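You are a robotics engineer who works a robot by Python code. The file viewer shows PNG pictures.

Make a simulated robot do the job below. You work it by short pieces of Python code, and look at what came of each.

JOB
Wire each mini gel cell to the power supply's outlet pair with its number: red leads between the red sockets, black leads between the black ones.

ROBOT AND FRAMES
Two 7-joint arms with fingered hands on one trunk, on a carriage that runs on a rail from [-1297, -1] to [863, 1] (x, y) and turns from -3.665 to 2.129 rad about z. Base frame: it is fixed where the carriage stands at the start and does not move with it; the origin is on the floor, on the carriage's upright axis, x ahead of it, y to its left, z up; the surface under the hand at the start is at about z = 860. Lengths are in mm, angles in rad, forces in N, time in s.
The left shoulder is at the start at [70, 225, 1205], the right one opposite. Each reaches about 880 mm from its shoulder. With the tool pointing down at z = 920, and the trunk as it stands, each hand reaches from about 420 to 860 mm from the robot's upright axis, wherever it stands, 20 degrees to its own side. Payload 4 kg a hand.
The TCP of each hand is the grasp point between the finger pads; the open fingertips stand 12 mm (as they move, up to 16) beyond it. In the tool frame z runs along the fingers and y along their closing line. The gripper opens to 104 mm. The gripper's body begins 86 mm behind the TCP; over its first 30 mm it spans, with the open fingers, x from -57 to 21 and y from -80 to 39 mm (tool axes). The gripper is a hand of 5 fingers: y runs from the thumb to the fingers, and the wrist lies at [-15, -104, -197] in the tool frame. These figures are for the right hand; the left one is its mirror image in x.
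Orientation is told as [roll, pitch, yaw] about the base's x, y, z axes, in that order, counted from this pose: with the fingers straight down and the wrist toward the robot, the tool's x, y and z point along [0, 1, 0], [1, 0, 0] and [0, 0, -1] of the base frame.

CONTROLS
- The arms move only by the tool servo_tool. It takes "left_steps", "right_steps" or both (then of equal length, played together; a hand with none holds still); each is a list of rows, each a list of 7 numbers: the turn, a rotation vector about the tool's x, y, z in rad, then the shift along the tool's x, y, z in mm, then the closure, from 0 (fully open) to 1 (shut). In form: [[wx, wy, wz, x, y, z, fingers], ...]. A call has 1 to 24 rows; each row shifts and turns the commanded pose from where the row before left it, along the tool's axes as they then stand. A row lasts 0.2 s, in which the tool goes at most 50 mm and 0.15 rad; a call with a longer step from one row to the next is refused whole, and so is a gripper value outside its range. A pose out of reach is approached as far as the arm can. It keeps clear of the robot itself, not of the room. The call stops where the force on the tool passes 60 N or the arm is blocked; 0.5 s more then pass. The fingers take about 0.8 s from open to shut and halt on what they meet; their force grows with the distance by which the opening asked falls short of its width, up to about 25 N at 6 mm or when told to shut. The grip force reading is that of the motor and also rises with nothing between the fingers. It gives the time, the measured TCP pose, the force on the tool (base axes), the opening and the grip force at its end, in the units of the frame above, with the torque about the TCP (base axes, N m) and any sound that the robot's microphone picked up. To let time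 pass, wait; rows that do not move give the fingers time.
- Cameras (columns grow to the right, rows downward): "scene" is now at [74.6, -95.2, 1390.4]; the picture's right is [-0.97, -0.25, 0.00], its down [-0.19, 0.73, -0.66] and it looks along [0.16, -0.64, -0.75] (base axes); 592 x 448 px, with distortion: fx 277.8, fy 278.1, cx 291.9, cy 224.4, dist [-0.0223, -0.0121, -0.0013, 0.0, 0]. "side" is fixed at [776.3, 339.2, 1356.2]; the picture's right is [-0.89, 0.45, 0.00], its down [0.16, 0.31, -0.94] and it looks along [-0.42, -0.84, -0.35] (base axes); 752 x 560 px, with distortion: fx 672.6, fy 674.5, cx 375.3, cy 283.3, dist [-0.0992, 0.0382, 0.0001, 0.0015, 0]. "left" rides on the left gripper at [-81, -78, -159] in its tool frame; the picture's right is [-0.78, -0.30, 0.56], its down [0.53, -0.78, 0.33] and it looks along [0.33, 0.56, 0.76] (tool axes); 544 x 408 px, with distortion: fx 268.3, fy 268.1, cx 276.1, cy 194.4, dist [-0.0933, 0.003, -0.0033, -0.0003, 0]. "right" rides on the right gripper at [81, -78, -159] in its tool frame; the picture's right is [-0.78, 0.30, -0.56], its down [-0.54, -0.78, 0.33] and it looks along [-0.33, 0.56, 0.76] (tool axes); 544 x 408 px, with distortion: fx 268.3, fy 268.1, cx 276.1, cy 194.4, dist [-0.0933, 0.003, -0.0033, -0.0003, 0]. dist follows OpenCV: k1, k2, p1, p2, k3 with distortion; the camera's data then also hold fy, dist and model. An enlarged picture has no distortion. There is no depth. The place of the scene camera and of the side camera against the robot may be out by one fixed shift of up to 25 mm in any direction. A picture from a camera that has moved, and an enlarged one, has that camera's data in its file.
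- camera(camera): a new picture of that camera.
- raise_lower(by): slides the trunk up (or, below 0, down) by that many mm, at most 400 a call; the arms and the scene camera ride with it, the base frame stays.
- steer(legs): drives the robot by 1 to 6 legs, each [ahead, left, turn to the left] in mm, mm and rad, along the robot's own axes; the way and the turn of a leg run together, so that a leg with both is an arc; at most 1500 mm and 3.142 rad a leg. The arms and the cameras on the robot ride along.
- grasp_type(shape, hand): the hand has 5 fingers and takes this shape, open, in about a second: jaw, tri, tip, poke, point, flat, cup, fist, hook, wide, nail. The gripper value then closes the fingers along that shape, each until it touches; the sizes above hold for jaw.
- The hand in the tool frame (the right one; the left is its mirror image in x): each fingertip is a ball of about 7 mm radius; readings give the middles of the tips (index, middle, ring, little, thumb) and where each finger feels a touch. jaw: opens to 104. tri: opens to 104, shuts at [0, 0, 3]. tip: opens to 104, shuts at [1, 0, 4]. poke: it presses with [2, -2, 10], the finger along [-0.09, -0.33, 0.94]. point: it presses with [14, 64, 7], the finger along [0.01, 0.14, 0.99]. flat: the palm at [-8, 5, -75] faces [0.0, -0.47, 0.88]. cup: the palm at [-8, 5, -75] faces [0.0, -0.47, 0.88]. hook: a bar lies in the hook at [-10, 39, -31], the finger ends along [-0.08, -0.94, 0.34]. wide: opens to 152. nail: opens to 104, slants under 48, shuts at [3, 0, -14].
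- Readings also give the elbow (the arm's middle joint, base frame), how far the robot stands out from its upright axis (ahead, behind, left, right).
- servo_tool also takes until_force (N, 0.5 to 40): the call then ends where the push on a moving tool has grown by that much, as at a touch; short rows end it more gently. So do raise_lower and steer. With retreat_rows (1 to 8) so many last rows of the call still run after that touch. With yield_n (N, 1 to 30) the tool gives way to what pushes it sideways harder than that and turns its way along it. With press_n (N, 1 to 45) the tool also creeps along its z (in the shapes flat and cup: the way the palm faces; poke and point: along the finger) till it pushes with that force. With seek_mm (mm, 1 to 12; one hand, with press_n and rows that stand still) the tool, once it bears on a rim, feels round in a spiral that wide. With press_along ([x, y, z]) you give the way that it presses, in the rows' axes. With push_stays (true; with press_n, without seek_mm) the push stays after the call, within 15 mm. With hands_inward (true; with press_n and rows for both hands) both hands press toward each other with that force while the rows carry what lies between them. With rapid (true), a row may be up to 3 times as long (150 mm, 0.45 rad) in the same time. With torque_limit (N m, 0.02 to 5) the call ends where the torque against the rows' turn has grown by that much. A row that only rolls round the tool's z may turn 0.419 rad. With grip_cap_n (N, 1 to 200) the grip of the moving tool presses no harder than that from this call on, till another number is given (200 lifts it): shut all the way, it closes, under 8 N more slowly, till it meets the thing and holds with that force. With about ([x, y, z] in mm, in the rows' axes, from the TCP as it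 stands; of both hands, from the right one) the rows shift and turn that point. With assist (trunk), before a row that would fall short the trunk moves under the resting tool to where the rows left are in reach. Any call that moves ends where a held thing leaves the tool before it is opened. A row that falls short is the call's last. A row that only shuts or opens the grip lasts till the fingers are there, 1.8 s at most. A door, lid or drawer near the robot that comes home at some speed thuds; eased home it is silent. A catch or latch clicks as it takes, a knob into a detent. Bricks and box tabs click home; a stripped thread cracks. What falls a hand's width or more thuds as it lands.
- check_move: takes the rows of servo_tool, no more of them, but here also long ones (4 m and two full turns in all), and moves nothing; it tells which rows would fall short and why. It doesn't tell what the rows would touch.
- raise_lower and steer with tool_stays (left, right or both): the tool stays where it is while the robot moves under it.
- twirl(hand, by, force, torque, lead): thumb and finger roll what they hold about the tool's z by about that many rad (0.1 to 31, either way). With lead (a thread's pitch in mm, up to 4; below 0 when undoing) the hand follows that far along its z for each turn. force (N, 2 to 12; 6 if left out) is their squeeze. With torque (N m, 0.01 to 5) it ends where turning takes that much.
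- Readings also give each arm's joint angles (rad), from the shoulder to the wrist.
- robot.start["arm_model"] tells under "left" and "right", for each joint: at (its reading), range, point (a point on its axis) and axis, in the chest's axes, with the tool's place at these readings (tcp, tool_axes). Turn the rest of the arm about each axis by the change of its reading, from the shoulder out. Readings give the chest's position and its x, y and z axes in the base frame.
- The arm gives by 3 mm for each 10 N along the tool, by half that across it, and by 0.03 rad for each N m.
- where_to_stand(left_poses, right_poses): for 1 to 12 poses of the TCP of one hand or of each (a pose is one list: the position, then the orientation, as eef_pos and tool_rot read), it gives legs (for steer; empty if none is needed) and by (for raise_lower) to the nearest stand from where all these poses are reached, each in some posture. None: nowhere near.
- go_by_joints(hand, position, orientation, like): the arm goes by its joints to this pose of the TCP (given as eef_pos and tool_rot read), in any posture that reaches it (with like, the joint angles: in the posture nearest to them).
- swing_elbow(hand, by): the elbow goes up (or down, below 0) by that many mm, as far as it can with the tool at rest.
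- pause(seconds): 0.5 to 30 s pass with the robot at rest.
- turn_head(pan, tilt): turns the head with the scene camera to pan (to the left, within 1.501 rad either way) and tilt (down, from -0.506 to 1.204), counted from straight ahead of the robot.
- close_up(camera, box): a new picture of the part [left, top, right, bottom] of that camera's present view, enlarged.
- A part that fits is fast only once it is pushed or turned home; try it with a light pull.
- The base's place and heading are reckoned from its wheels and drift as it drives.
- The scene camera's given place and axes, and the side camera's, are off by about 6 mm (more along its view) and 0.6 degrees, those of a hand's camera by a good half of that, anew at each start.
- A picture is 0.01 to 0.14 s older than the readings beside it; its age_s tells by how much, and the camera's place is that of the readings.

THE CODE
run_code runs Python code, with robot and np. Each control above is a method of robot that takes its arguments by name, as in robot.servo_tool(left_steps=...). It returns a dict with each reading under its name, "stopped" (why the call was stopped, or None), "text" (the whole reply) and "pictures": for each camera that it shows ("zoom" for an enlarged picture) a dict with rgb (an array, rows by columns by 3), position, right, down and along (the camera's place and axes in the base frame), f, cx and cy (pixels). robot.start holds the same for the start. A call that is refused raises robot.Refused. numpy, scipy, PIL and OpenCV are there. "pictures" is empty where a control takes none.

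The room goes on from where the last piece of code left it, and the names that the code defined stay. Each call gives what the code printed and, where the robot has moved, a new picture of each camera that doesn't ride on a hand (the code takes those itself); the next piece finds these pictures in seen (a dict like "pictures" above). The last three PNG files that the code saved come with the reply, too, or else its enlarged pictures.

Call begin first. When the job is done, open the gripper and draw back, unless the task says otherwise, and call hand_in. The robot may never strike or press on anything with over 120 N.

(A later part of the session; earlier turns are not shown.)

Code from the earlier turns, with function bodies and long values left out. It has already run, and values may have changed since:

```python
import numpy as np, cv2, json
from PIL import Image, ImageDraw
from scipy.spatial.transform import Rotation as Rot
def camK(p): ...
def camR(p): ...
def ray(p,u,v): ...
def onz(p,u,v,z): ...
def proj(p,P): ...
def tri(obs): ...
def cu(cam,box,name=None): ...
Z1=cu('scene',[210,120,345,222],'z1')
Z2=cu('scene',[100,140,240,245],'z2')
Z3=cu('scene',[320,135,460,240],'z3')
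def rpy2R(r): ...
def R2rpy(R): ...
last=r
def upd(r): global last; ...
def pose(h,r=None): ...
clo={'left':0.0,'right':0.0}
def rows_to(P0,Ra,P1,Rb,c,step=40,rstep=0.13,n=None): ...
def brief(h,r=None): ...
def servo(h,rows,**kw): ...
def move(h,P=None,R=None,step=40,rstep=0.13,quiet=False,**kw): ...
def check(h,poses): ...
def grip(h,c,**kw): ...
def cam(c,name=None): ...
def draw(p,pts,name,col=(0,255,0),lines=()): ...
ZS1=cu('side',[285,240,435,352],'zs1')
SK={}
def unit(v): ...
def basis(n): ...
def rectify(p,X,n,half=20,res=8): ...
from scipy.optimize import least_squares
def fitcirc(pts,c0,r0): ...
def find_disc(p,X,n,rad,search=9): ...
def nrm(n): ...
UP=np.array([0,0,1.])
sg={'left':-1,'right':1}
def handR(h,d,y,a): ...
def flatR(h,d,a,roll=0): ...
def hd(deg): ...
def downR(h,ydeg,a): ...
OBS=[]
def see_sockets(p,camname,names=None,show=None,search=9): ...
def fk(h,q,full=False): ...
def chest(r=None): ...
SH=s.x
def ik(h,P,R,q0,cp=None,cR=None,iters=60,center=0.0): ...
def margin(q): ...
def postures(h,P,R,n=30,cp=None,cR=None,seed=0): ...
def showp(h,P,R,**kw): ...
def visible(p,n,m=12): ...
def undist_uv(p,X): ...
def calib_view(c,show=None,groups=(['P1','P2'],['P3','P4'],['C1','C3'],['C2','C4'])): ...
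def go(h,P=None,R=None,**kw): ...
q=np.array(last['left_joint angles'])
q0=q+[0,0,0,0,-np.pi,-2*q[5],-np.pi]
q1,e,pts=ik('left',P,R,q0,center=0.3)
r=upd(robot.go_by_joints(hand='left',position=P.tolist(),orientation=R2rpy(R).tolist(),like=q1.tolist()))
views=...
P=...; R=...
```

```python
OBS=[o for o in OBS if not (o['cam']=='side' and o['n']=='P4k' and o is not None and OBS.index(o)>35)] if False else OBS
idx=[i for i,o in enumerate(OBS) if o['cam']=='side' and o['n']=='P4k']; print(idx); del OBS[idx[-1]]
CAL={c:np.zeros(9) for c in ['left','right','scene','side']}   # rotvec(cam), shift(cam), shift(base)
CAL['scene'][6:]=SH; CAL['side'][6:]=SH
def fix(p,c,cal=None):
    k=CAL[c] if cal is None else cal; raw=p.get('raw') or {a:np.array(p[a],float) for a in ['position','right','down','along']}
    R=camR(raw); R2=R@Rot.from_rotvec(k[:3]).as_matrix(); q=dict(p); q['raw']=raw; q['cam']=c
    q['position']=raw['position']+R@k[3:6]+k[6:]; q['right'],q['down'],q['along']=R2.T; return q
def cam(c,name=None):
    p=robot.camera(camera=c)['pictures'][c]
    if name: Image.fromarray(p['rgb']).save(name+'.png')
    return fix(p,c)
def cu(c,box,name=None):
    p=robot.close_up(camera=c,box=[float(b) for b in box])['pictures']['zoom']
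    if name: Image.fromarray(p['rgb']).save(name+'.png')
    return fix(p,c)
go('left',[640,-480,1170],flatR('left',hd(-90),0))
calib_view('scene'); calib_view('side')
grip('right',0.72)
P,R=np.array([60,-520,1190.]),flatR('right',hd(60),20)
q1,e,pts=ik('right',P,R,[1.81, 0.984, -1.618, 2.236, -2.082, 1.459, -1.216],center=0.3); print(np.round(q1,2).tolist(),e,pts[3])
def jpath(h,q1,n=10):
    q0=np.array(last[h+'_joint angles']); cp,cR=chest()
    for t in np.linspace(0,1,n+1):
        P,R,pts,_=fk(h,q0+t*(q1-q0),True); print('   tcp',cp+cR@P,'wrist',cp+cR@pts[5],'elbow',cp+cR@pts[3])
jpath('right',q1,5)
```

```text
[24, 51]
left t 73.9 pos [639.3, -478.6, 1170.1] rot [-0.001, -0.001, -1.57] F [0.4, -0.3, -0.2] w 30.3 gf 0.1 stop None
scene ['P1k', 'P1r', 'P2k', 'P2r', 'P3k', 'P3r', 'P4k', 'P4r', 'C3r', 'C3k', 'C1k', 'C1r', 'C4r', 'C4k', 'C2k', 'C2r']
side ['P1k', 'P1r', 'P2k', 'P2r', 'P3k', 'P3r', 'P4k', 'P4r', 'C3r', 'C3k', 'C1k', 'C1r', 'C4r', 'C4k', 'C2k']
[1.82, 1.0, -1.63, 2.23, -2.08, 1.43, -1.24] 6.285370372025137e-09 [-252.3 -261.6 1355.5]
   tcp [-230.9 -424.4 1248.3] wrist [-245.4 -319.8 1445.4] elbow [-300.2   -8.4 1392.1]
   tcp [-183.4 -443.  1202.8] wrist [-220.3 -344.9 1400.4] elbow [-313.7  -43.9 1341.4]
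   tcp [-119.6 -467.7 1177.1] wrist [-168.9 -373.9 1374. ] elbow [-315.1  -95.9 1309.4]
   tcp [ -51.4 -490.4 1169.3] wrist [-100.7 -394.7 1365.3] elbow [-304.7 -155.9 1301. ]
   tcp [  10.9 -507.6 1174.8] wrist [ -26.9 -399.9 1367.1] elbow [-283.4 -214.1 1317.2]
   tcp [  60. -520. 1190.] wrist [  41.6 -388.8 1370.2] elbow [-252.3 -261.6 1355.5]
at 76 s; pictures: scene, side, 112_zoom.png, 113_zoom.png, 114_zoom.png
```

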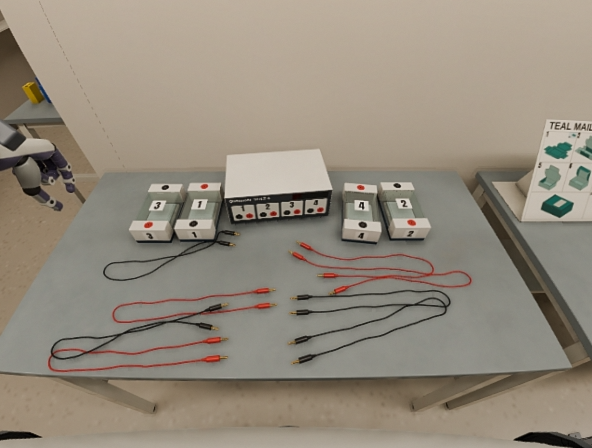

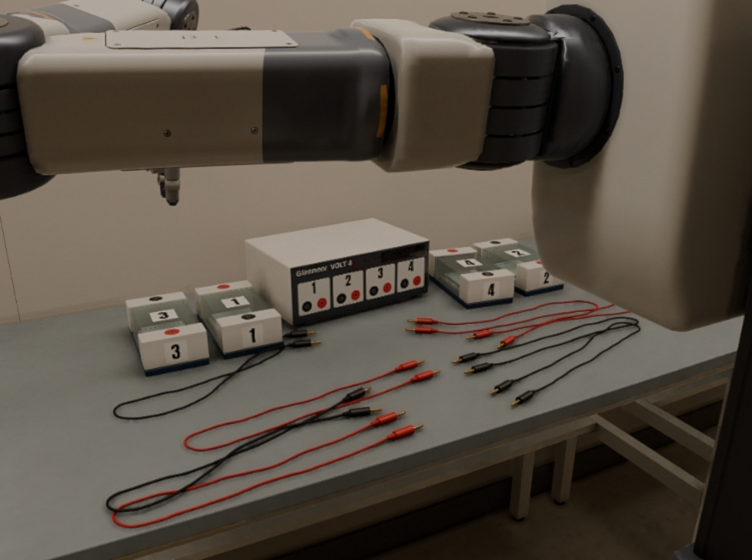

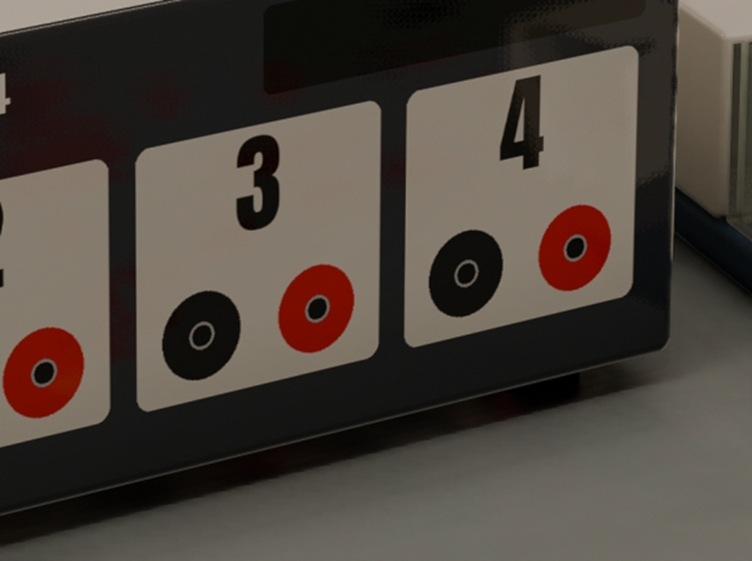

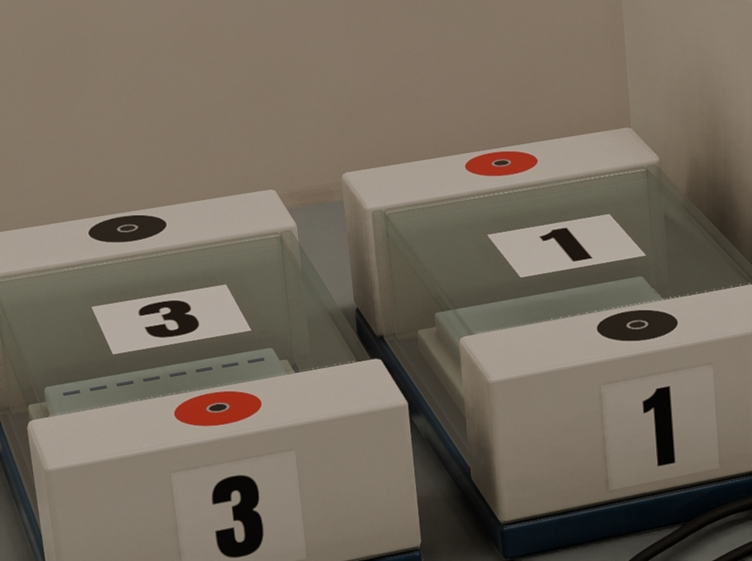

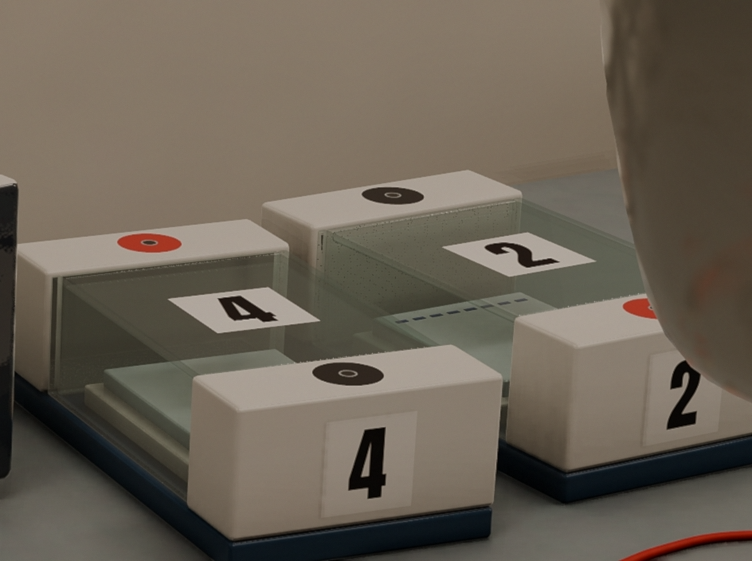

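```python
def blank(): Image.new('RGB',(8,8)).save('blank.png')
def gj(h,P,R,q):
    r=upd(robot.go_by_joints(hand=h,position=[float(x) for x in P],orientation=R2rpy(R).tolist(),like=[float(x) for x in q])); brief(h); print('  q',r[h+'_joint angles'],'elbow',r[h+'_elbow']); return r
gj('right',P,R,q1)
views=[([110,-540,1120],flatR('right',hd(60),20)),([170,-540,1020],flatR('right',hd(45),40)),([200,-560,1000],flatR('right',hd(0),30,0)),([70,-560,1060],flatR('right',hd(90),20)),([-60,-560,1060],flatR('right',hd(80),30,-20)),([150,-500,1040],flatR('right',hd(70),10,-30))]
for i,(P,R) in enumerate(views):
    try: go('right',P,R)
    except RuntimeError as e: print(str(e)[:200]); continue
    calib_view('right')
blank()
```

```text
right t 78.4 pos [60.3, -520.0, 1190.2] rot [0.349, -0.002, -2.099] F [0.3, -0.5, -0.5] w 29.7 gf 0.1 stop None
  q [1.785, 1.002, -1.587, 2.232, -2.082, 1.459, -1.244] elbow [-252.6, -261.9, 1348.6]
right t 79.5 pos [110.2, -540.0, 1118.3] rot [0.348, -0.001, -2.088] F [0.0, -0.9, 0.2] w 29.7 gf 0.1 stop None
right ['P1k', 'P1r', 'P2k', 'P2r', 'P3k', 'P3r', 'P4k', 'P4r', 'C4r', 'C2k']
right t 80.9 pos [170.3, -539.2, 1023.3] rot [0.701, 0.002, -2.36] F [0.3, 0.5, -0.5] w 29.7 gf 0.1 stop None
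  OFF by 3.4 mm 0.005 rad
right ['P1k', 'P1r', 'P2k', 'P2r', 'P3k', 'P3r', 'P4k', 'P4r', 'C4r', 'C2k', 'C2r']
right t 82.8 pos [200.7, -560.1, 998.5] rot [0.521, -0.007, -3.139] F [-0.1, 0.2, -0.4] w 29.7 gf 0.0 stop None
right ['C4r', 'C4k', 'C2k', 'C2r']
right t 85.8 pos [68.8, -560.7, 1059.5] rot [0.354, 0.001, -1.569] F [0.4, 1.0, 0.1] w 29.7 gf 0.1 stop None
right ['P1k', 'P1r', 'P2k', 'P2r', 'P3k', 'P3r', 'P4k', 'P4r', 'C4k']
right t 87.6 pos [-59.6, -559.0, 1059.9] rot [0.522, -0.35, -1.742] F [0.5, 0.3, -0.3] w 29.7 gf 0.1 stop None
right ['P2k', 'P2r', 'P3k', 'P3r', 'P4k', 'P4r', 'C4r', 'C4k']
right hand would fall short: row 2, 3 (row 2: joint 5 at its end (1 is at the shoulder); short by 67.0 mm and 0.157 rad; another posture of the arm reaches the last pose; with assist the robot looks f
at 88 s; pictures: scene, side, blank.png
```

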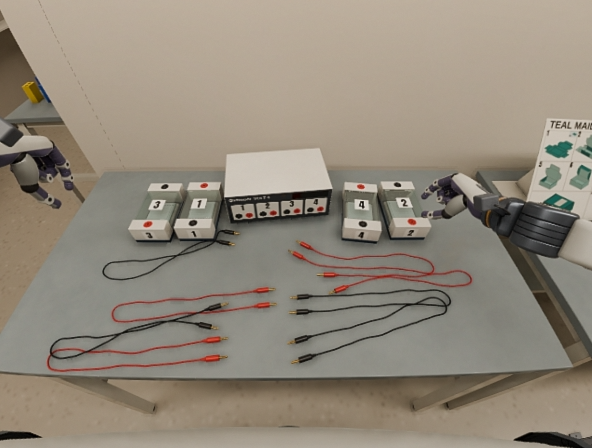

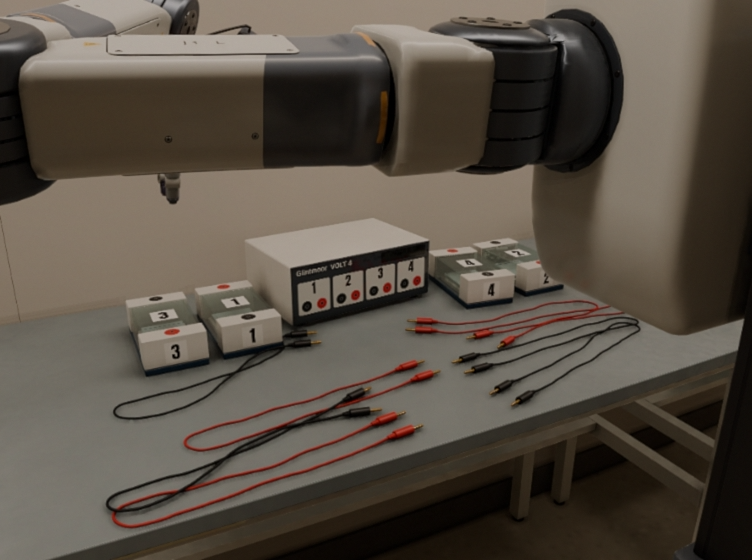

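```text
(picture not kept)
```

```python
names=list(SK); cams=['left','right','scene','side']
def resid(x,detail=False):
    cal={c:x[9*i:9*i+9] for i,c in enumerate(cams)}; X={n:x[36+3*i:39+3*i] for i,n in enumerate(names)}
    out=[]
    for o in OBS:
        p=fix(o['p'],o['cam'],cal[o['cam']]); q=(X[o['n']]-p['position'])@camR(p)
        e=(np.array([q[0]/q[2]*p['f']+p['cx'],q[1]/q[2]*p['f']+p['cy']])-o['uv'])/p['f']*q[2]; out.append(e)
    if detail: return np.array(out)
    pr=[]
    for c in cams:
        k=cal[c]; hand=c in('left','right')
        pr+=list(k[:3]/0.012*0.3)+list(k[3:6]/6*0.3)+list(k[6:]/(0.01 if hand else 25)*0.3)
    return np.r_[np.concatenate(out),pr]
x0=np.r_[np.concatenate([CAL[c] for c in cams]),np.concatenate([SK[n] for n in names])]
s=least_squares(resid,x0,loss='soft_l1',f_scale=0.5,x_scale=np.r_[np.tile([.003]*3+[1]*6,4),np.ones(48)])
E=resid(s.x,True)
for i,c in enumerate(cams):
    m=np.array([o['cam']==c for o in OBS]); CAL[c]=s.x[9*i:9*i+9]; print(c,m.sum(),'rms %.2f max %.2f'%(np.sqrt((E[m]**2).sum(1).mean()),np.linalg.norm(E[m],axis=1).max()),CAL[c][:3]*1000,CAL[c][3:])
for i,n in enumerate(names): SK[n]=s.x[36+3*i:39+3*i]; print(n,SK[n])
u=SK['P1k']+SK['P1r']-SK['P4k']-SK['P4r']; u[2]=0; NP=np.cross(UP,unit(u)); print(NP*100)
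grp={}
for o,e in zip(OBS,E): grp.setdefault((o['cam'],tuple(np.round(o['p'].get('raw',o['p'])['position']))),[]).append(e)
for k,v in grp.items(): print(k[0],np.array(k[1]),len(v),np.round(np.mean(v,0),2).tolist(),np.round(np.std(v,0),2).tolist())
```

```text
left 44 rms 0.88 max 2.04 [ 1.  -0.9 -0.1] [ 2.9 -1.6  3.6  0.  -0.   0. ]
right 42 rms 0.88 max 1.65 [ 2.5 -8.9  3.8] [ 4.6  0.5  4.8 -0.   0.  -0. ]
scene 34 rms 0.16 max 0.35 [-4.8  3.6  4. ] [ 0.5  0.9 -0.6 -7.7 19.4  1.3]
side 26 rms 0.14 max 0.29 [-0.1  2.1  3.8] [ 0.4  0.4 -0.2 -3.6  8.5 -5.7]
P1k [ 388.2 -675.8  900.8]
P1r [ 358.5 -679.1  900.6]
P2k [ 318.6 -683.7  900.2]
P2r [ 288.9 -687.1  900.1]
P3k [ 249.2 -691.6  899.8]
P3r [ 219.6 -695.   899.6]
P4k [ 179.7 -699.4  899.5]
P4r [ 150.  -702.8  899.4]
C3r [ 629.9 -628.6  921.4]
C3k [ 628.3 -783.2  921. ]
C1k [ 506.4 -632.7  921. ]
C1r [ 506.4 -787.6  920.5]
C4r [  19.7 -779.2  918.8]
C4k [  40.4 -626.1  919. ]
C2k [ -97.3 -787.4  918.4]
C2r [ -96.7 -632.   919.2]
[-11.3  99.4   0. ]
scene [ 249. -149. 1391.] 18 [-0.09, 0.01] [0.11, 0.08]
side [ 776.  339. 1356.] 26 [-0.0, -0.0] [0.09, 0.11]
left [ 303. -508. 1189.] 12 [0.86, -0.46] [0.32, 0.51]
left [ 338. -484. 1297.] 10 [-0.26, 0.27] [0.18, 0.13]
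left [ 309. -456. 1193.] 11 [-0.47, -0.09] [0.29, 0.47]
left [ 312. -623. 1191.] 3 [-0.49, 1.74] [0.12, 0.17]
left [ 407. -482. 1236.] 8 [0.18, -0.02] [0.08, 0.1]
scene [ 249. -148. 1494.] 16 [0.1, -0.01] [0.1, 0.08]
right [ 168. -482. 1295.] 10 [-0.06, -0.36] [0.03, 0.09]
right [ 198. -455. 1196.] 11 [0.65, -0.25] [0.24, 0.19]
right [ 279. -552. 1176.] 4 [-0.83, 0.18] [0.48, 0.39]
right [  90. -482. 1236.] 9 [0.06, 1.4] [0.04, 0.16]
right [ -47. -425. 1200.] 8 [-0.48, 0.07] [0.26, 0.19]
at 88 s; pictures: none, as the robot has not moved
```

```python
vk=list(grp); vid=[vk.index((o['cam'],tuple(np.round(o['p'].get('raw',o['p'])['position'])))) for o in OBS]
RAW=[(o['p'].get('raw') or o['p']) for o in OBS]
OR=np.array([camR(r) for r in RAW]); OP=np.array([r['position'] for r in RAW]); OC=np.array([cams.index(o['cam']) for o in OBS]); ON=np.array([names.index(o['n']) for o in OBS])
OU=np.array([[(o['uv'][0]-o['p']['cx'])/o['p']['f'],(o['uv'][1]-o['p']['cy'])/o['p']['f']] for o in OBS]); vid=np.array(vid)
def resid2(x,detail=False):
    K=x[:36].reshape(4,9); X=x[36:84].reshape(16,3); V=x[84:].reshape(-1,6)
    R=Rot.from_rotvec(V[vid,:3]).as_matrix()@OR@Rot.from_rotvec(K[OC,:3]).as_matrix()
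    C=OP+np.einsum('nij,nj->ni',OR,K[OC,3:6])+K[OC,6:]+V[vid,3:]
    q=np.einsum('nij,ni->nj',R,X[ON]-C); e=q[:,:2]-OU*q[:,2:]
    if detail: return e
    pr=[K[:2,:3].ravel()/.006,K[2:,:3].ravel()/.01,K[:2,3:6].ravel()/3.5,K[2:,3:6].ravel()/6,K[:2,6:].ravel()/.01,K[2:,6:].ravel()/20,V[:,:3].ravel()/.002,V[:,3:].ravel()/0.7,(X[:8,2]-X[:8,2].mean())/.05,(X[8:,2]-X[8:,2].mean())/.1]
    return np.r_[e.ravel()/0.1,np.concatenate(pr)]
x0=np.r_[s.x,np.zeros(6*len(vk))]
s2=least_squares(resid2,x0,x_scale=np.r_[np.tile([.003]*3+[1]*6,4),np.ones(48),np.tile([.003]*3+[1]*3,len(vk))])
E=resid2(s2.x,True); cov=np.linalg.inv(s2.jac.T@s2.jac); sdv=np.sqrt(np.diag(cov))
for i,c in enumerate(cams):
    m=OC==i; CAL[c]=s2.x[9*i:9*i+9]; print(c,'rms %.2f'%np.sqrt((E[m]**2).sum(1).mean()),CAL[c][:3]*1000,CAL[c][3:],'sd',sdv[9*i+3:9*i+6])
for i,n in enumerate(names): SK[n]=s2.x[36+3*i:39+3*i]; print(n,SK[n],sdv[36+3*i:39+3*i])
for k,v in zip(vk,s2.x[84:].reshape(-1,6)): print(k[0],v[:3]*1000,v[3:])
u=SK['P1k']+SK['P1r']-SK['P4k']-SK['P4r']; u[2]=0; NP=np.cross(UP,unit(u)); print(NP*100)
A1=cu('scene',[190,205,270,265],'a1'); A2=cu('side',[240,300,350,380],'a2')
```

```text
left rms 0.03 [-1.6  2.1 -3.5] [ 0.7 -1.7  3.3  0.  -0.   0. ] sd [0.7 0.7 1.4]
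right rms 0.04 [ 2.1 -2.9  1.6] [ 2.   0.3  3.1 -0.   0.  -0. ] sd [0.8 0.8 1.3]
scene rms 0.04 [-3.   3.8  0.1] [ 0.6  1.3 -1.3 -7.  20.9  0.9] sd [5.7 5.7 5.7]
side rms 0.06 [3.9 1.4 1.3] [ 0.7  1.1 -0.5 -2.  12.  -9.4] sd [5.7 5.7 5.8]
P1k [ 389.  -675.6  899.7] [0.6 0.7 1.4]
P1r [ 359.2 -679.   899.7] [0.6 0.6 1.4]
P2k [ 319.2 -683.5  899.7] [0.5 0.6 1.4]
P2r [ 289.4 -686.8  899.7] [0.5 0.6 1.4]
P3k [ 249.7 -691.3  899.7] [0.5 0.6 1.4]
P3r [ 220.  -694.6  899.7] [0.5 0.6 1.4]
P4k [ 180.2 -699.1  899.7] [0.5 0.7 1.4]
P4r [ 150.4 -702.5  899.7] [0.6 0.7 1.4]
C3r [ 631.1 -627.2  920. ] [1.1 0.9 1.3]
C3k [ 629.7 -782.1  920. ] [1.1 1.  1.3]
C1k [ 507.3 -631.5  920. ] [0.8 0.7 1.3]
C1r [ 507.6 -786.4  920. ] [0.9 0.9 1.3]
C4r [  20.3 -779.   920. ] [0.8 0.9 1.3]
C4k [  40.8 -625.4  920. ] [0.7 0.7 1.3]
C2k [ -97.  -787.5  920. ] [1.1 1.1 1.3]
C2r [ -97.2 -632.5  920. ] [1.  0.9 1.3]
scene [ 0.1 -0.1  0.2] [-0.3 -0.1 -0.1]
side [-0.2  0.  -0.1] [-0.  0. -0.]
left [-1.4 -1.4  0.5] [ 0.  -0.3  0.9]
left [ 0.8 -1.3 -1.1] [ 0.2 -0.1 -0.2]
left [-0.4  0.3  1.9] [ 0.4 -0.5 -0.4]
left [0.8 2.  0.6] [-0.2  0.3 -0.5]
left [ 0.5  0.7 -0.8] [0.1 0.5 0.4]
scene [ 0.   0.2 -0.3] [0.3 0.2 0.1]
right [-0.5 -0.1  1.5] [-0.2 -0.3  0.1]
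right [ 0.3  0.7 -0.1] [-0.6 -0.2 -0.4]
right [-0.6  0.7 -0.1] [ 0.1 -0.1 -0.1]
right [ 2.   0.2 -1.6] [-0.4  0.6  0.1]
right [-0.7 -0.2  0.2] [0.6 0.1 0.2]
[-11.2  99.4   0. ]
at 88 s; pictures: a1.png, a2.png
```

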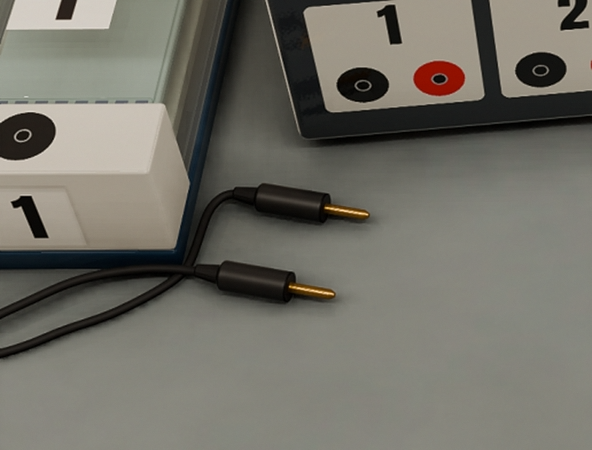

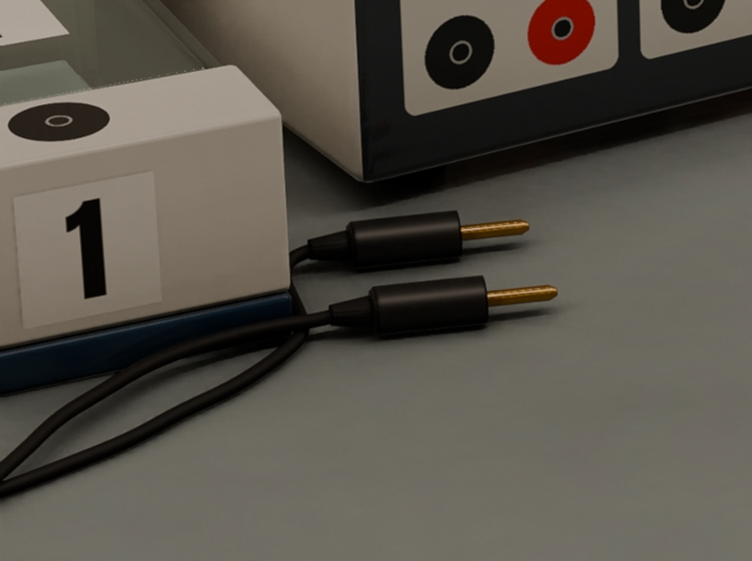

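```python
pts={}
for n,a,b in [('tip',(336,295),(558,292)),('base',(288,287.5),(486,299)),('rear',(219,275),(372,310)),('boot',(194,271),(330,318)),('tip2',(370,215),(530,226)),('base2',(323,209),(461,233))]:
    pts[n],e=tri([(A1,*a),(A2,*b)]); print(n,pts[n],e)
print([np.linalg.norm(pts['tip']-pts[k]) for k in ['base','rear','boot']])
d=np.linalg.norm(pts['base']-A2['position']); print('dia',50*d/A2['f'],'pin',15*d/A2['f'])
# corners of things
for n,a,b in [('ps corner low',(301,139),(366,181)),('c1 top fr',(189,181),(281,118))]: print(n,tri([(A1,*a),(A2,*b)]))
Z1f=fix(Z1,'scene'); ZS1f=fix(ZS1,'side')
print(tri([(Z1f,31,208),(ZS1f,26,141)]))
X=tri([(Z1f,31,208),(ZS1f,26,141)])[0]
for a in [(556,172),(48,25)]: print(onz(Z1f,*a,X[2]))
Z2f=fix(Z2,'scene');Z3f=fix(Z3,'scene')
print('c3',[onz(Z2f,*a,920) for a in [(48,269),(217,268),(310,78),(163,77)]]); print('c1',[onz(Z2f,*a,920) for a in [(262,264),(433,263),(485,72),(342,72)]])
print('c4',[onz(Z3f,*a,920) for a in [(126,282),(300,296),(271,102),(125,92)]]); print('c2',[onz(Z3f,*a,920) for a in [(358,280),(533,278),(432,89),(289,90)]])
```

```text
tip [ 394.8 -598.1  865.3] [0.1, 0.1]
base [ 413.1 -600.5  866.5] [0.5, 0.5]
rear [ 440.4 -606.5  866.8] [0.4, 0.4]
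boot [ 450.5 -609.   865.9] [0.6, 0.6]
tip2 [ 386.3 -637.2  865.5] [0.2, 0.2]
base2 [ 404.7 -638.9  866.9] [0.5, 0.5]
[np.float64(18.46377331358735), np.float64(46.361307081828556), np.float64(56.713355794101766)]
dia 12.349158936327418 pin 3.7047476808982256
ps corner low (array([ 417.4, -672.7,  870.4]), [0.5, 0.5])
c1 top fr (array([ 450.4, -624.4,  908.6]), [5.5, 5.5])
(array([ 417.5, -673.6,  975.8]), [0.2, 0.2])
[ 122.5 -706.2  975.8]
[ 439.8 -869.6  975.8]
c3 [array([ 678.3, -608.6,  920. ]), array([ 580.3, -609. ,  920. ]), array([ 577.7, -796. ,  920. ]), array([ 679.4, -797.6,  920. ])]
c1 [array([ 555. , -612.2,  920. ]), array([ 455.1, -612.6,  920. ]), array([ 458.2, -802.6,  920. ]), array([ 557.5, -803. ,  920. ])]
c4 [array([  93.7, -612.5,  920. ]), array([  -5.3, -600.5,  920. ]), array([ -31.5, -788.7,  920. ]), array([  67. , -800.6,  920. ])]
c2 [array([ -42.5, -613.6,  920. ]), array([-145.9, -614.8,  920. ]), array([-146.9, -803.4,  920. ]), array([ -47.2, -802.6,  920. ])]
at 88 s; pictures: none, as the robot has not moved
```

```python
go('right',[-120,-480,1170],flatR('right',hd(90),0))
P=np.array([380,-520,1020.]); d=unit(P+[0,0,40]-A2['position']); y=unit(np.cross(UP,d)); R=handR('left',d,y,0)
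go('left',[450,-520,1100],flatR('left',hd(-60),10)); go('left',P,R); grip('left',0.76); print(last['left_gripper_width'],last['left_fingertips'])
p=cam('side'); P,R=pose('left'); uv=proj(p,P); z=cu('side',[uv[0]-110,uv[1]-130,uv[0]+90,uv[1]+20])
def ortho(z,P,R,ax,x0,name,lo=(-110,-150),hi=(70,20),res=4):
    g1=np.arange(lo[0],hi[0],1/res); g2=np.arange(lo[1],hi[1],1/res); A,B=np.meshgrid(g1,g2)
    T=np.zeros((A.size,3)); T[:,ax]=A.ravel(); T[:,2]=B.ravel(); T[:,1-ax]=x0
    uv=proj(z,P+T@R.T).reshape(*A.shape,2).astype(np.float32); im=cv2.remap(z['rgb'],uv[...,0],uv[...,1],cv2.INTER_LINEAR)
    im=np.clip(im*1.5,0,255).astype(np.uint8)
    for k in range(-200,200,20):
        i=int((k-lo[0])*res); j=int((k-lo[1])*res)
        if 0<=i<im.shape[1]: im[:,i:i+1]=(0,200,255); cv2.putText(im,str(k),(i+2,12),0,0.4,(255,255,0))
        if 0<=j<im.shape[0]: im[j:j+1]=(0,200,255); cv2.putText(im,str(k),(2,j-2),0,0.4,(255,255,0))
    Image.fromarray(im).save(name+'.png')
ortho(z,P,R,1,10,'a')
```

```text
right t 89.3 pos [-120.4, -478.8, 1169.7] rot [0.006, -0.001, -1.576] F [-0.6, 0.1, 0.7] w 29.7 gf 0.0 stop None
left t 90.9 pos [448.1, -520.7, 1100.7] rot [-0.177, 0.001, -1.043] F [-0.6, -0.2, -0.2] w 30.3 gf 0.1 stop None
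left t 92.7 pos [383.2, -519.3, 1020.0] rot [0.296, 0.002, -0.429] F [-0.5, 0.1, 0.3] w 30.3 gf 0.0 stop None
  OFF by 3.3 mm 0.008 rad
25.1 [[-0.4, 19.0, 4.4], [9.7, -4.6, -47.1], [24.9, -7.1, -55.8], [37.4, -8.3, -61.1], [0.0, -20.6, 2.9]]
at 94 s; pictures: scene, side, a.png
```

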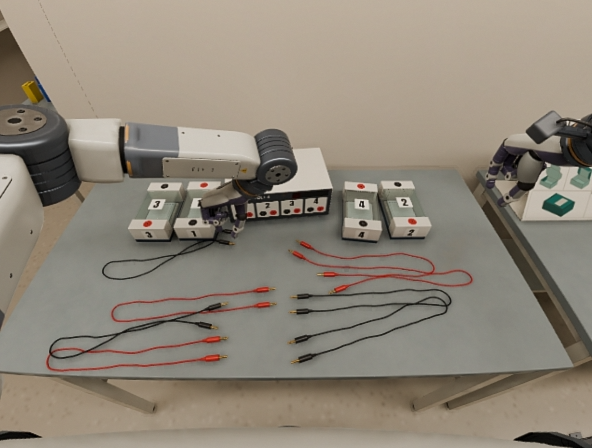

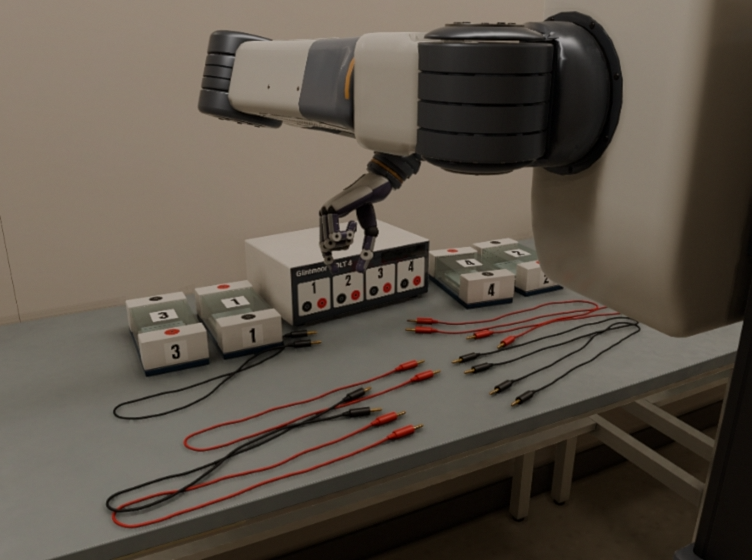

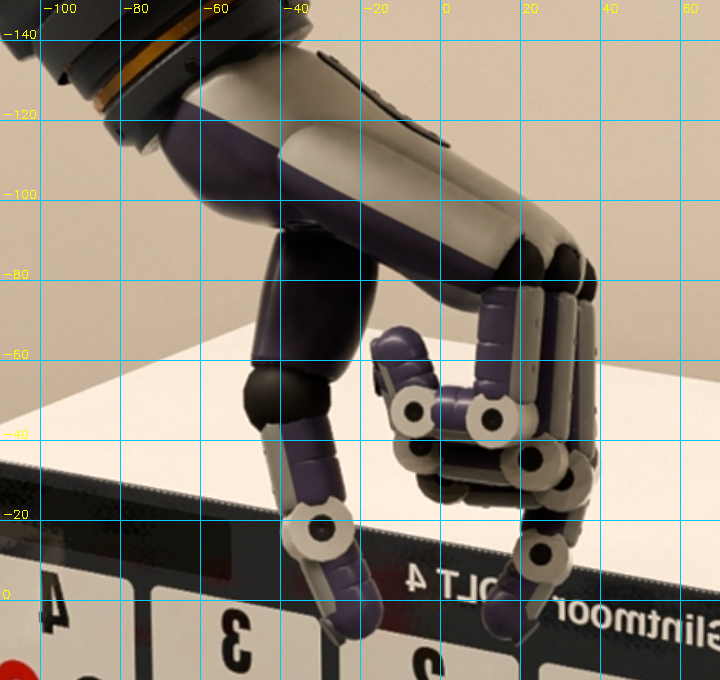

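```python
TZ=860.
def hand_spheres(h,w):
    yt=w/2+7; S_=[]
    def cap(a,b,ra,rb,tag):
        a=np.array(a,float);b=np.array(b,float);n=int(np.linalg.norm(b-a)/5)+1
        for t in np.linspace(0,1,n+1): S_.append([*(a+t*(b-a)),ra+t*(rb-ra),tag])
    cap((0,yt,4),(0,yt+8,-11),7,7.5,0); cap((0,yt+8,-11),(0,27+yt*0.3,-32),7.5,8.5,1); cap((0,27+yt*.3,-32),(-3,30,-80),8.5,9,1)
    cap((0,-yt,3),(0,-yt-9,-17),7,8.5,0); cap((0,-yt-9,-17),(-3,-yt-18,-50),8.5,11,1); cap((-3,-yt-18,-50),(-8,-30,-90),12,17,1)
    for tip,dip,pip,mcp in [((10,-5,-47),(12,2,-31),(14,32,-30),(14,32,-80)),((25,-7,-56),(28,-4,-38),(31,24,-35),(31,28,-80)),((37,-8,-61),(41,-5,-47),(47,15,-45),(48,20,-85))]:
        cap(tip,dip,7,7,1);cap(dip,pip,7,8,1);cap(pip,mcp,8,9,1)
    for x in (0,20,40): cap((x,15,-90),(x*.6+5,-45,-118),17,24,1)
    cap((15,-55,-135),(15,-104,-197),40,55,2); cap((15,-104,-197),(15,-104,-197),62,62,2)
    cap((-81,-78,-159),(-88,-89,-175),24,24,2); cap((-88,-89,-175),(-20,-90,-170),12,12,2)
    S_=np.array(S_); S_[:,0]*=-sg[h]; return S_
def boxes():
    B=[]; u=np.cross(NP,UP); mid=(SK['P2r']+SK['P3k'])/2
    B.append(('PS',np.r_[(mid-NP*99)[:2],918],np.array([u,NP,UP]),np.array([149,99,58])))
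    for k in '1234':
        a,b=SK['C'+k+'r'],SK['C'+k+'k']; v=unit(a-b); B.append(('C'+k,np.r_[((a+b)/2)[:2],890],np.array([np.cross(v,UP),v,UP]),np.array([52,97,30])))
    return B
PLUGGED={}
def clearance(h,P,R,w,extra=(),tips_table=False):
    S_=hand_spheres(h,w); C=P+S_[:,:3]@R.T; r=S_[:,3]; out={}
    m=np.ones(len(r),bool) if tips_table else S_[:,4]>0
    out['table']=(C[:,2]-r-TZ)[m].min()
    for n,c,A,hs in boxes():
        q=np.abs((C-c)@A.T)-hs; out[n]=(np.linalg.norm(np.maximum(q,0),axis=1)+np.minimum(q.max(1),0)-r).min()
    caps=list(extra)
    for n in PLUGGED: caps+=[(n,SK[n],SK[n]+nrm(n)*24,6),(n+'c',SK[n]+nrm(n)*24,SK[n]+nrm(n)*55,3)]
    for n,a,b,rr in caps:
        t=np.clip((C-a)@(b-a)/((b-a)@(b-a)),0,1); out[n]=(np.linalg.norm(C-a-t[:,None]*(b-a),axis=1)-r-rr).min()
    return out
def cshow(o,lim=25): return {k:round(float(v),1) for k,v in sorted(o.items(),key=lambda kv:kv[1]) if v<lim}
def grasp_pose(h,tip,d,a,s=33,roll=0,dyaw=0):
    d=unit([d[0],d[1],0]); c=np.array(tip)-d*s; c[2]=TZ+7
    R=flatR(h,Rot.from_rotvec(UP*np.radians(dyaw)).apply(d),a,roll); return c-R@[0,0,3.5],R
tipA,dA=pts['tip'],unit(pts['tip']-pts['boot']); tipB=pts['tip2']; dB=unit(tipB-tri([(A1,234,194),(A2,309,247)])[0]); print(dA*100,dB*100)
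for a in [-25,-15,-5,5,15]:
    for dy in [0,20]:
        print('A',a,dy,cshow(clearance('left',*grasp_pose('left',tipA,dA,a,30,dyaw=dy),22,[('B',tipB-dB*24,tipB-dB*42,6)])))
for a in [-35,-20,-5]:
    for dy in [-20,0,20]:
      for roll in [0,-15]:
        print('B',a,dy,roll,cshow(clearance('left',*grasp_pose('left',tipB,dB,a,28,roll,dy),20)))
```

```text
[-98.1  19.3  -1.1] [-98.3  18.4  -2.2]
A -25 0 {'B': 5.7, 'C1': 8.3, 'table': 12.6}
A -25 20 {'C1': 4.8, 'B': 5.5, 'table': 12.6}
A -15 0 {'C1': -1.8, 'B': 6.0, 'table': 13.5}
A -15 20 {'C1': -2.0, 'B': 6.3, 'table': 13.5}
A -5 0 {'C1': -8.6, 'B': 6.2, 'table': 13.9}
A -5 20 {'C1': -8.1, 'B': 7.0, 'table': 13.9}
A 5 0 {'C1': -16.8, 'B': 6.2, 'table': 13.9}
A 5 20 {'C1': -15.6, 'B': 7.5, 'table': 13.9}
A 15 0 {'C1': -25.7, 'B': 5.9, 'table': 13.5}
A 15 20 {'C1': -18.3, 'B': 7.7, 'table': 13.5}
B -35 -20 0 {'PS': 1.1, 'table': 11.4}
B -35 -20 -15 {'table': 8.0, 'PS': 9.5, 'C1': 20.8}
B -35 0 0 {'PS': -6.1, 'table': 11.4}
B -35 0 -15 {'PS': 3.7, 'table': 8.0}
B -35 20 0 {'PS': -12.6, 'table': 11.4, 'C1': 23.7}
B -35 20 -15 {'PS': -2.8, 'table': 8.0}
B -20 -20 0 {'PS': -6.5, 'table': 13.1, 'C1': 15.3}
B -20 -20 -15 {'PS': 4.0, 'C1': 6.6, 'table': 10.4}
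B -20 0 0 {'PS': -8.9, 'C1': 11.2, 'table': 13.1}
B -20 0 -15 {'PS': 1.1, 'C1': 9.6, 'table': 10.4}
B -20 20 0 {'PS': -11.5, 'C1': 6.7, 'table': 13.1}
B -20 20 -15 {'PS': -1.2, 'C1': 9.9, 'table': 10.4}
B -5 -20 0 {'PS': -10.0, 'C1': 0.7, 'table': 13.9}
B -5 -20 -15 {'C1': -6.4, 'PS': -1.9, 'table': 11.5}
B -5 0 0 {'PS': -11.4, 'C1': -5.6, 'table': 13.9}
B -5 0 -15 {'C1': -7.0, 'PS': -0.9, 'table': 11.5}
B -5 20 0 {'PS': -10.4, 'C1': -8.6, 'table': 13.9}
B -5 20 -15 {'C1': -6.5, 'PS': -0.3, 'table': 11.5}
at 94 s; pictures: none, as the robot has not moved
```

```python
def ins_pose(h,n,R,s=37,gap=0):
    "TCP for a plug held s from its tip, body face gap from the socket"
    return SK[n]+nrm(n)*(s-18+gap)-R@[0,0,4],R
PLUGGED={'P1k':1}
for a in [15,25,35]:
    for roll in [0,-15,-25,-35]:
        P,R=ins_pose('left','P1r',flatR('left',-NP,a,roll))
        print(a,roll,cshow(clearance('left',P,R,12),15),cshow(clearance('left',P,R,20),15))
PLUGGED={}
def chest_at(x,hdg,z):
    c,s_=np.cos(hdg),np.sin(hdg); return np.array([x,0,z]),np.array([[c,-s_,0],[s_,c,0],[0,0,1.]])
P,R=ins_pose('left','P3r',flatR('left',-NP,25,-25))
for x in [250,100,-50]:
    for hdg in [-1.57,-1.2]:
        cp,cR=chest_at(x,hdg,1280); q,e,pp=ik('left',P,R,[1.5,0.1,-2,1.2,-2,1.7,-0.2],cp,cR,center=0.5); print(x,hdg,np.round(q,2).tolist(),round(e,3),round(margin(q).min(),2),pp[3])
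```

```text
15 0 {'P1k': 1.6, 'P1kc': 4.9, 'PS': 12.0} {'P1k': -1.7, 'P1kc': 1.7, 'PS': 12.0}
15 -15 {'P1k': 4.7, 'P1kc': 8.3, 'PS': 12.0} {'P1k': 1.3, 'P1kc': 5.1, 'PS': 12.0}
15 -25 {'P1k': 6.0, 'P1kc': 9.7, 'PS': 12.0} {'P1k': 3.3, 'P1kc': 7.0, 'PS': 12.0}
15 -35 {'PS': 1.1, 'P1k': 7.7, 'P1kc': 11.3} {'PS': 1.1, 'P1k': 5.8, 'P1kc': 9.4}
25 0 {'P1k': 1.4, 'P1kc': 4.5, 'PS': 12.0} {'P1k': -2.0, 'P1kc': 1.2, 'PS': 12.0}
25 -15 {'P1k': 4.7, 'P1kc': 8.1, 'PS': 12.0} {'P1k': 1.3, 'P1kc': 5.1, 'PS': 12.0}
25 -25 {'P1k': 6.0, 'P1kc': 9.7, 'PS': 12.0} {'P1k': 3.3, 'P1kc': 7.0, 'PS': 12.0}
25 -35 {'PS': 7.6, 'P1k': 7.7, 'P1kc': 11.3} {'P1k': 5.8, 'PS': 7.6, 'P1kc': 9.4}
35 0 {'P1k': 1.0, 'P1kc': 4.0, 'PS': 12.0} {'P1k': -2.4, 'P1kc': 0.7, 'PS': 12.0}
35 -15 {'P1k': 4.5, 'P1kc': 7.8, 'PS': 12.0} {'P1k': 1.3, 'P1kc': 4.9, 'PS': 12.0}
35 -25 {'P1k': 6.0, 'P1kc': 9.7, 'PS': 12.0} {'P1k': 3.3, 'P1kc': 7.0, 'PS': 12.0}
35 -35 {'P1k': 7.7, 'P1kc': 11.3, 'PS': 12.0} {'P1k': 5.8, 'P1kc': 9.4, 'PS': 12.0}
250 -1.57 [1.27, -0.27, -2.11, 0.43, -2.23, 1.95, -0.45] 0.936 0.05 [ 368.8 -375.8 1174.6]
250 -1.2 [1.21, -0.4, -2.16, 0.52, -2.35, 1.98, -0.48] 1.648 0.0 [ 449.4 -300.7 1160.6]
100 -1.57 [1.21, -0.29, -2.1, 0.39, -2.3, 1.74, -0.52] 0.0 0.11 [ 211.  -366.4 1157.4]
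100 -1.2 [1.21, -0.31, -2.12, 0.45, -2.43, 1.81, -0.58] 1.22 0.1 [ 331.1 -301.4 1157.2]
-50 -1.57 [1.37, 0.15, -2.18, 0.95, -2.27, 1.7, -0.35] 0.0 0.31 [ 210.1 -399.3 1201.1]
-50 -1.2 [1.23, -0.29, -2.14, 0.43, -2.43, 1.56, -0.64] 0.403 0.11 [ 186.4 -303.4 1162.5]
at 94 s; pictures: none, as the robot has not moved
```

```python
def plug_model(tip,d):
    return [tip,tip-d*18,tip-d*46,tip-d*56]
def look(c,X,half=30,name=None):
    "close-up round a 3D point, half in mm"
    p=cam(c); uv=proj(p,X); k=max(half*p['f']/np.linalg.norm(X-p['position']),p['rgb'].shape[0]/12); H,W=p['rgb'].shape[:2]
    u=np.clip(uv[0],k*W/H,W-k*W/H); v=np.clip(uv[1],k,H-k)
    return cu(c,[max(0,u-k*W/H),max(0,v-k),min(W,u+k*W/H),min(H,v+k)],name)
def tips(h):
    P,R=pose(h); t=last[h+'_fingertips']; return [P+R@np.array(t[0]),P+R@np.array(t[4])]
def draw(p,pts,name,col=(0,255,0),lines=(),circles=()):
    im=p['rgb'].copy()
    I=lambda u:tuple(int(round(x*16)) for x in u)
    for q in pts:
        u=proj(p,q); cv2.line(im,I(u-[4,0]),I(u+[4,0]),col,1,cv2.LINE_AA,4); cv2.line(im,I(u-[0,4]),I(u+[0,4]),col,1,cv2.LINE_AA,4)
    for a,b in lines: cv2.line(im,I(proj(p,a)),I(proj(p,b)),(0,200,255),1,cv2.LINE_AA,4)
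    for c,r in circles: cv2.circle(im,I(proj(p,c)),int(16*r*p['f']/((c-p['position'])@p['along'])),(255,255,0),1,cv2.LINE_AA,4)
    if name: Image.fromarray(im).save(name+'.png')
    return im
GP,GR=grasp_pose('left',tipA,dA,-28,30)
go('left',[400,-540,1060],flatR('left',hd(-60),-5))
go('left',GP+[0,30,120],GR); go('left',GP+UP*35,GR); print(last['left_joint angles'],last['left_elbow'])
z=look('left',GP+UP*15,45); draw(z,plug_model(tipA,dA)+plug_model(tipB,dB),'a',circles=[(t,7) for t in tips('left')])
```

```text
left t 95.4 pos [398.8, -540.5, 1060.7] rot [0.087, -0.006, -1.047] F [-0.3, -0.3, 0.4] w 25.1 gf 0.0 stop None
left t 97.4 pos [423.5, -573.0, 989.0] rot [0.489, 0.003, -1.765] F [-0.9, 0.0, 0.8] w 25.1 gf 0.1 stop None
left t 98.5 pos [421.0, -604.1, 905.3] rot [0.486, 0.004, -1.763] F [0.2, 0.0, 0.0] w 25.1 gf 0.0 stop None
[1.571, 0.393, -2.271, 1.625, -2.513, 1.127, -1.735] [585.8, -391.2, 1295.4]
at 98 s; pictures: scene, side, a.png
```

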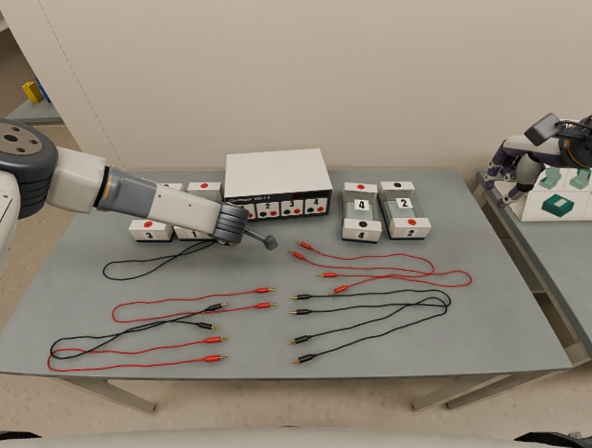

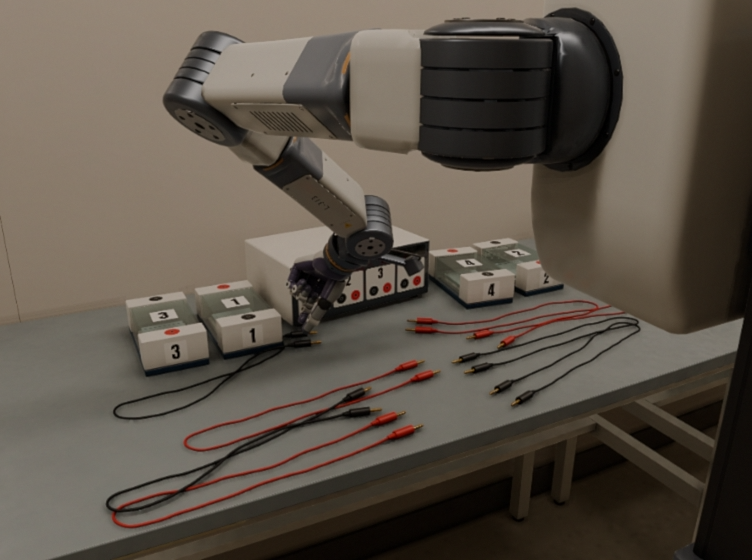

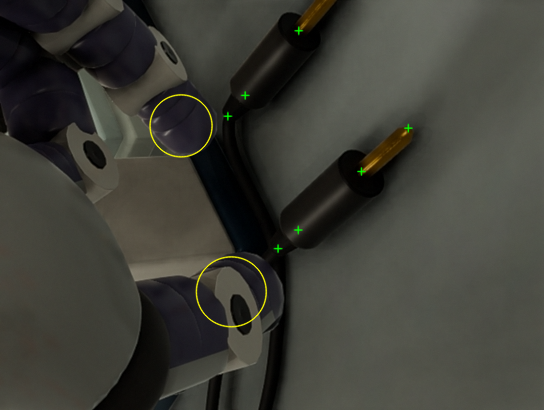

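```python
def settle(h,P,R,tol=0.6,n=2):
    for i in range(n):
        P1,R1=pose(h)
        if np.linalg.norm(P1-P)<tol and np.linalg.norm(Rot.from_matrix(R1.T@R).as_rotvec())<0.006: break
        move(h,P,R,quiet=True)
def shift(h,v,step=40,c=None,**kw):
    P,R=pose(h); v=np.array(v,float); return servo(h,rows_to(P,R,P+v,R,clo[h] if c is None else c,step),**kw)
def hold(h,n=3):
    return servo(h,[[0,0,0,0,0,0,clo[h]]]*n)
move('left',GP+UP*8,GR,step=15); settle('left',GP+UP*8,GR); brief('left')
r=shift('left',-UP*13,step=1,until_force=2.0); brief('left'); hold('left'); brief('left')
print([l for l in last['text'].split('\n') if 'touch' in l or 'feel' in l], tips('left'))
z=look('left',GP,35); draw(z,plug_model(tipA,dA),'a',circles=[(t,7) for t in tips('left')])
```

```text
left t 99.2 pos [422.5, -603.6, 878.1] rot [0.489, -0.005, -1.764] F [-0.1, -0.1, 0.2] w 25.1 gf 0.1 stop None
left t 99.2 pos [422.5, -603.6, 878.1] rot [0.489, -0.005, -1.764] F [-0.1, -0.1, 0.2] w 25.1 gf 0.1 stop None
STOPPED stopped in row 8 (left hand): the force on the tool changed by as much as was asked; the commanded pose now lies on the row's line, as far along as the tool got
left t 101.4 pos [421.5, -602.9, 872.4] rot [0.488, -0.006, -1.761] F [0.0, -0.6, 0.0] w 25.7 gf 0.0 stop stopped in row 8 (left hand): the force on the tool changed by as much as was asked; the commanded pose now lies on the row's line, as far along as the tool got
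left t 102.4 pos [421.7, -602.9, 872.6] rot [0.49, -0.005, -1.763] F [0.28, 0.05, 0.98] w 25.7 gf 0.1 stop None
['left_touch: [-, -, -, -, [-3.9, -23.8, 12.4]]'] [array([ 419.8, -621.9,  868.6]), array([ 426.9, -584. ,  868.7])]
at 102 s; pictures: scene, side, a.png
```

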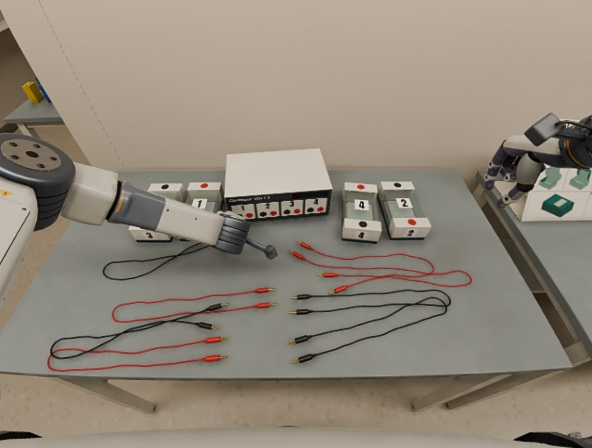

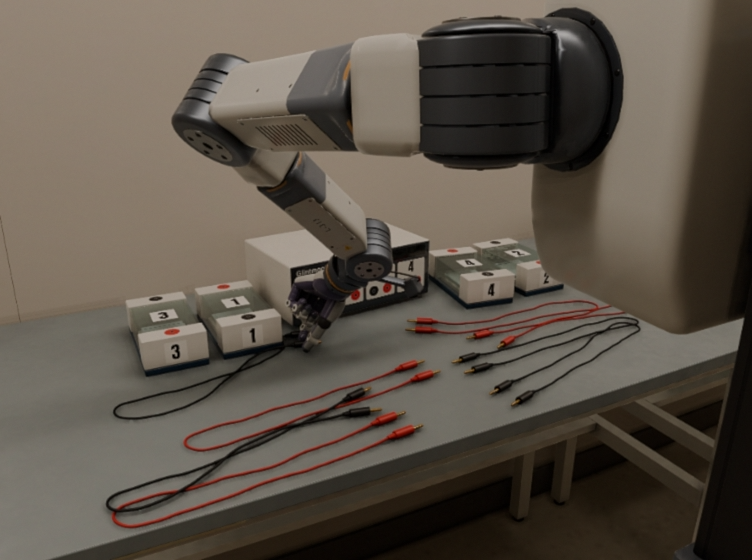

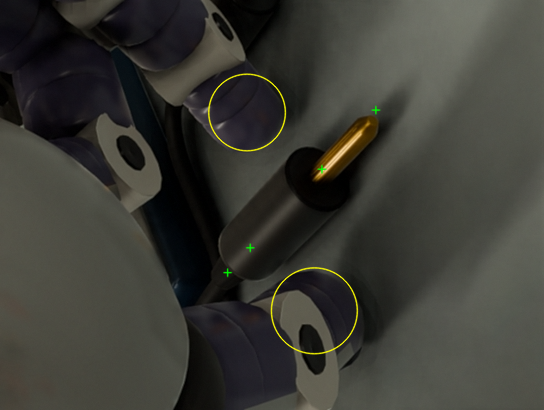

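```python
def touch(h): return last.get(h+'_touch')
grip('left',1.0,grip_cap_n=15); brief('left'); print(touch('left'),last['left_fingertips'])
z=look('left',GP,35); draw(z,plug_model(tipA,dA),'a',circles=[(t,7) for t in tips('left')])
shift('left',UP*24,step=8); hold('left'); brief('left'); print(touch('left'),last['left_fingertips'])
z=look('left',pose('left')[0],35); draw(z,[],'b',circles=[(t,7) for t in tips('left')])
look('side',pose('left')[0],45,'c');
```

```text
left t 104.8 pos [422.7, -602.7, 871.7] rot [0.488, -0.006, -1.763] F [0.05, 0.09, 0.9] w 8.2 gf 6.4 stop None
[[-0.4, 5.8, 5.1], None, None, None, [-1.1, -5.0, 4.2]] [[-1.4, 9.6, 4.2], [8.3, -1.6, -57.4], [25.0, -5.5, -65.7], [35.7, -7.2, -70.2], [-0.9, -9.7, 2.5]]
left t 107.0 pos [423.7, -603.0, 896.0] rot [0.489, -0.005, -1.762] F [-0.4, 0.09, -0.15] w 9.8 gf 6.8 stop None
[[-0.8, 5.4, 4.2], None, None, None, [-1.0, -5.7, 3.8]] [[-1.4, 9.6, 4.2], [8.3, -1.6, -57.4], [25.0, -3.9, -65.9], [36.9, -4.6, -70.3], [0.0, -10.6, 2.0]]
at 107 s; pictures: scene, side, a.png, b.png, c.png
```

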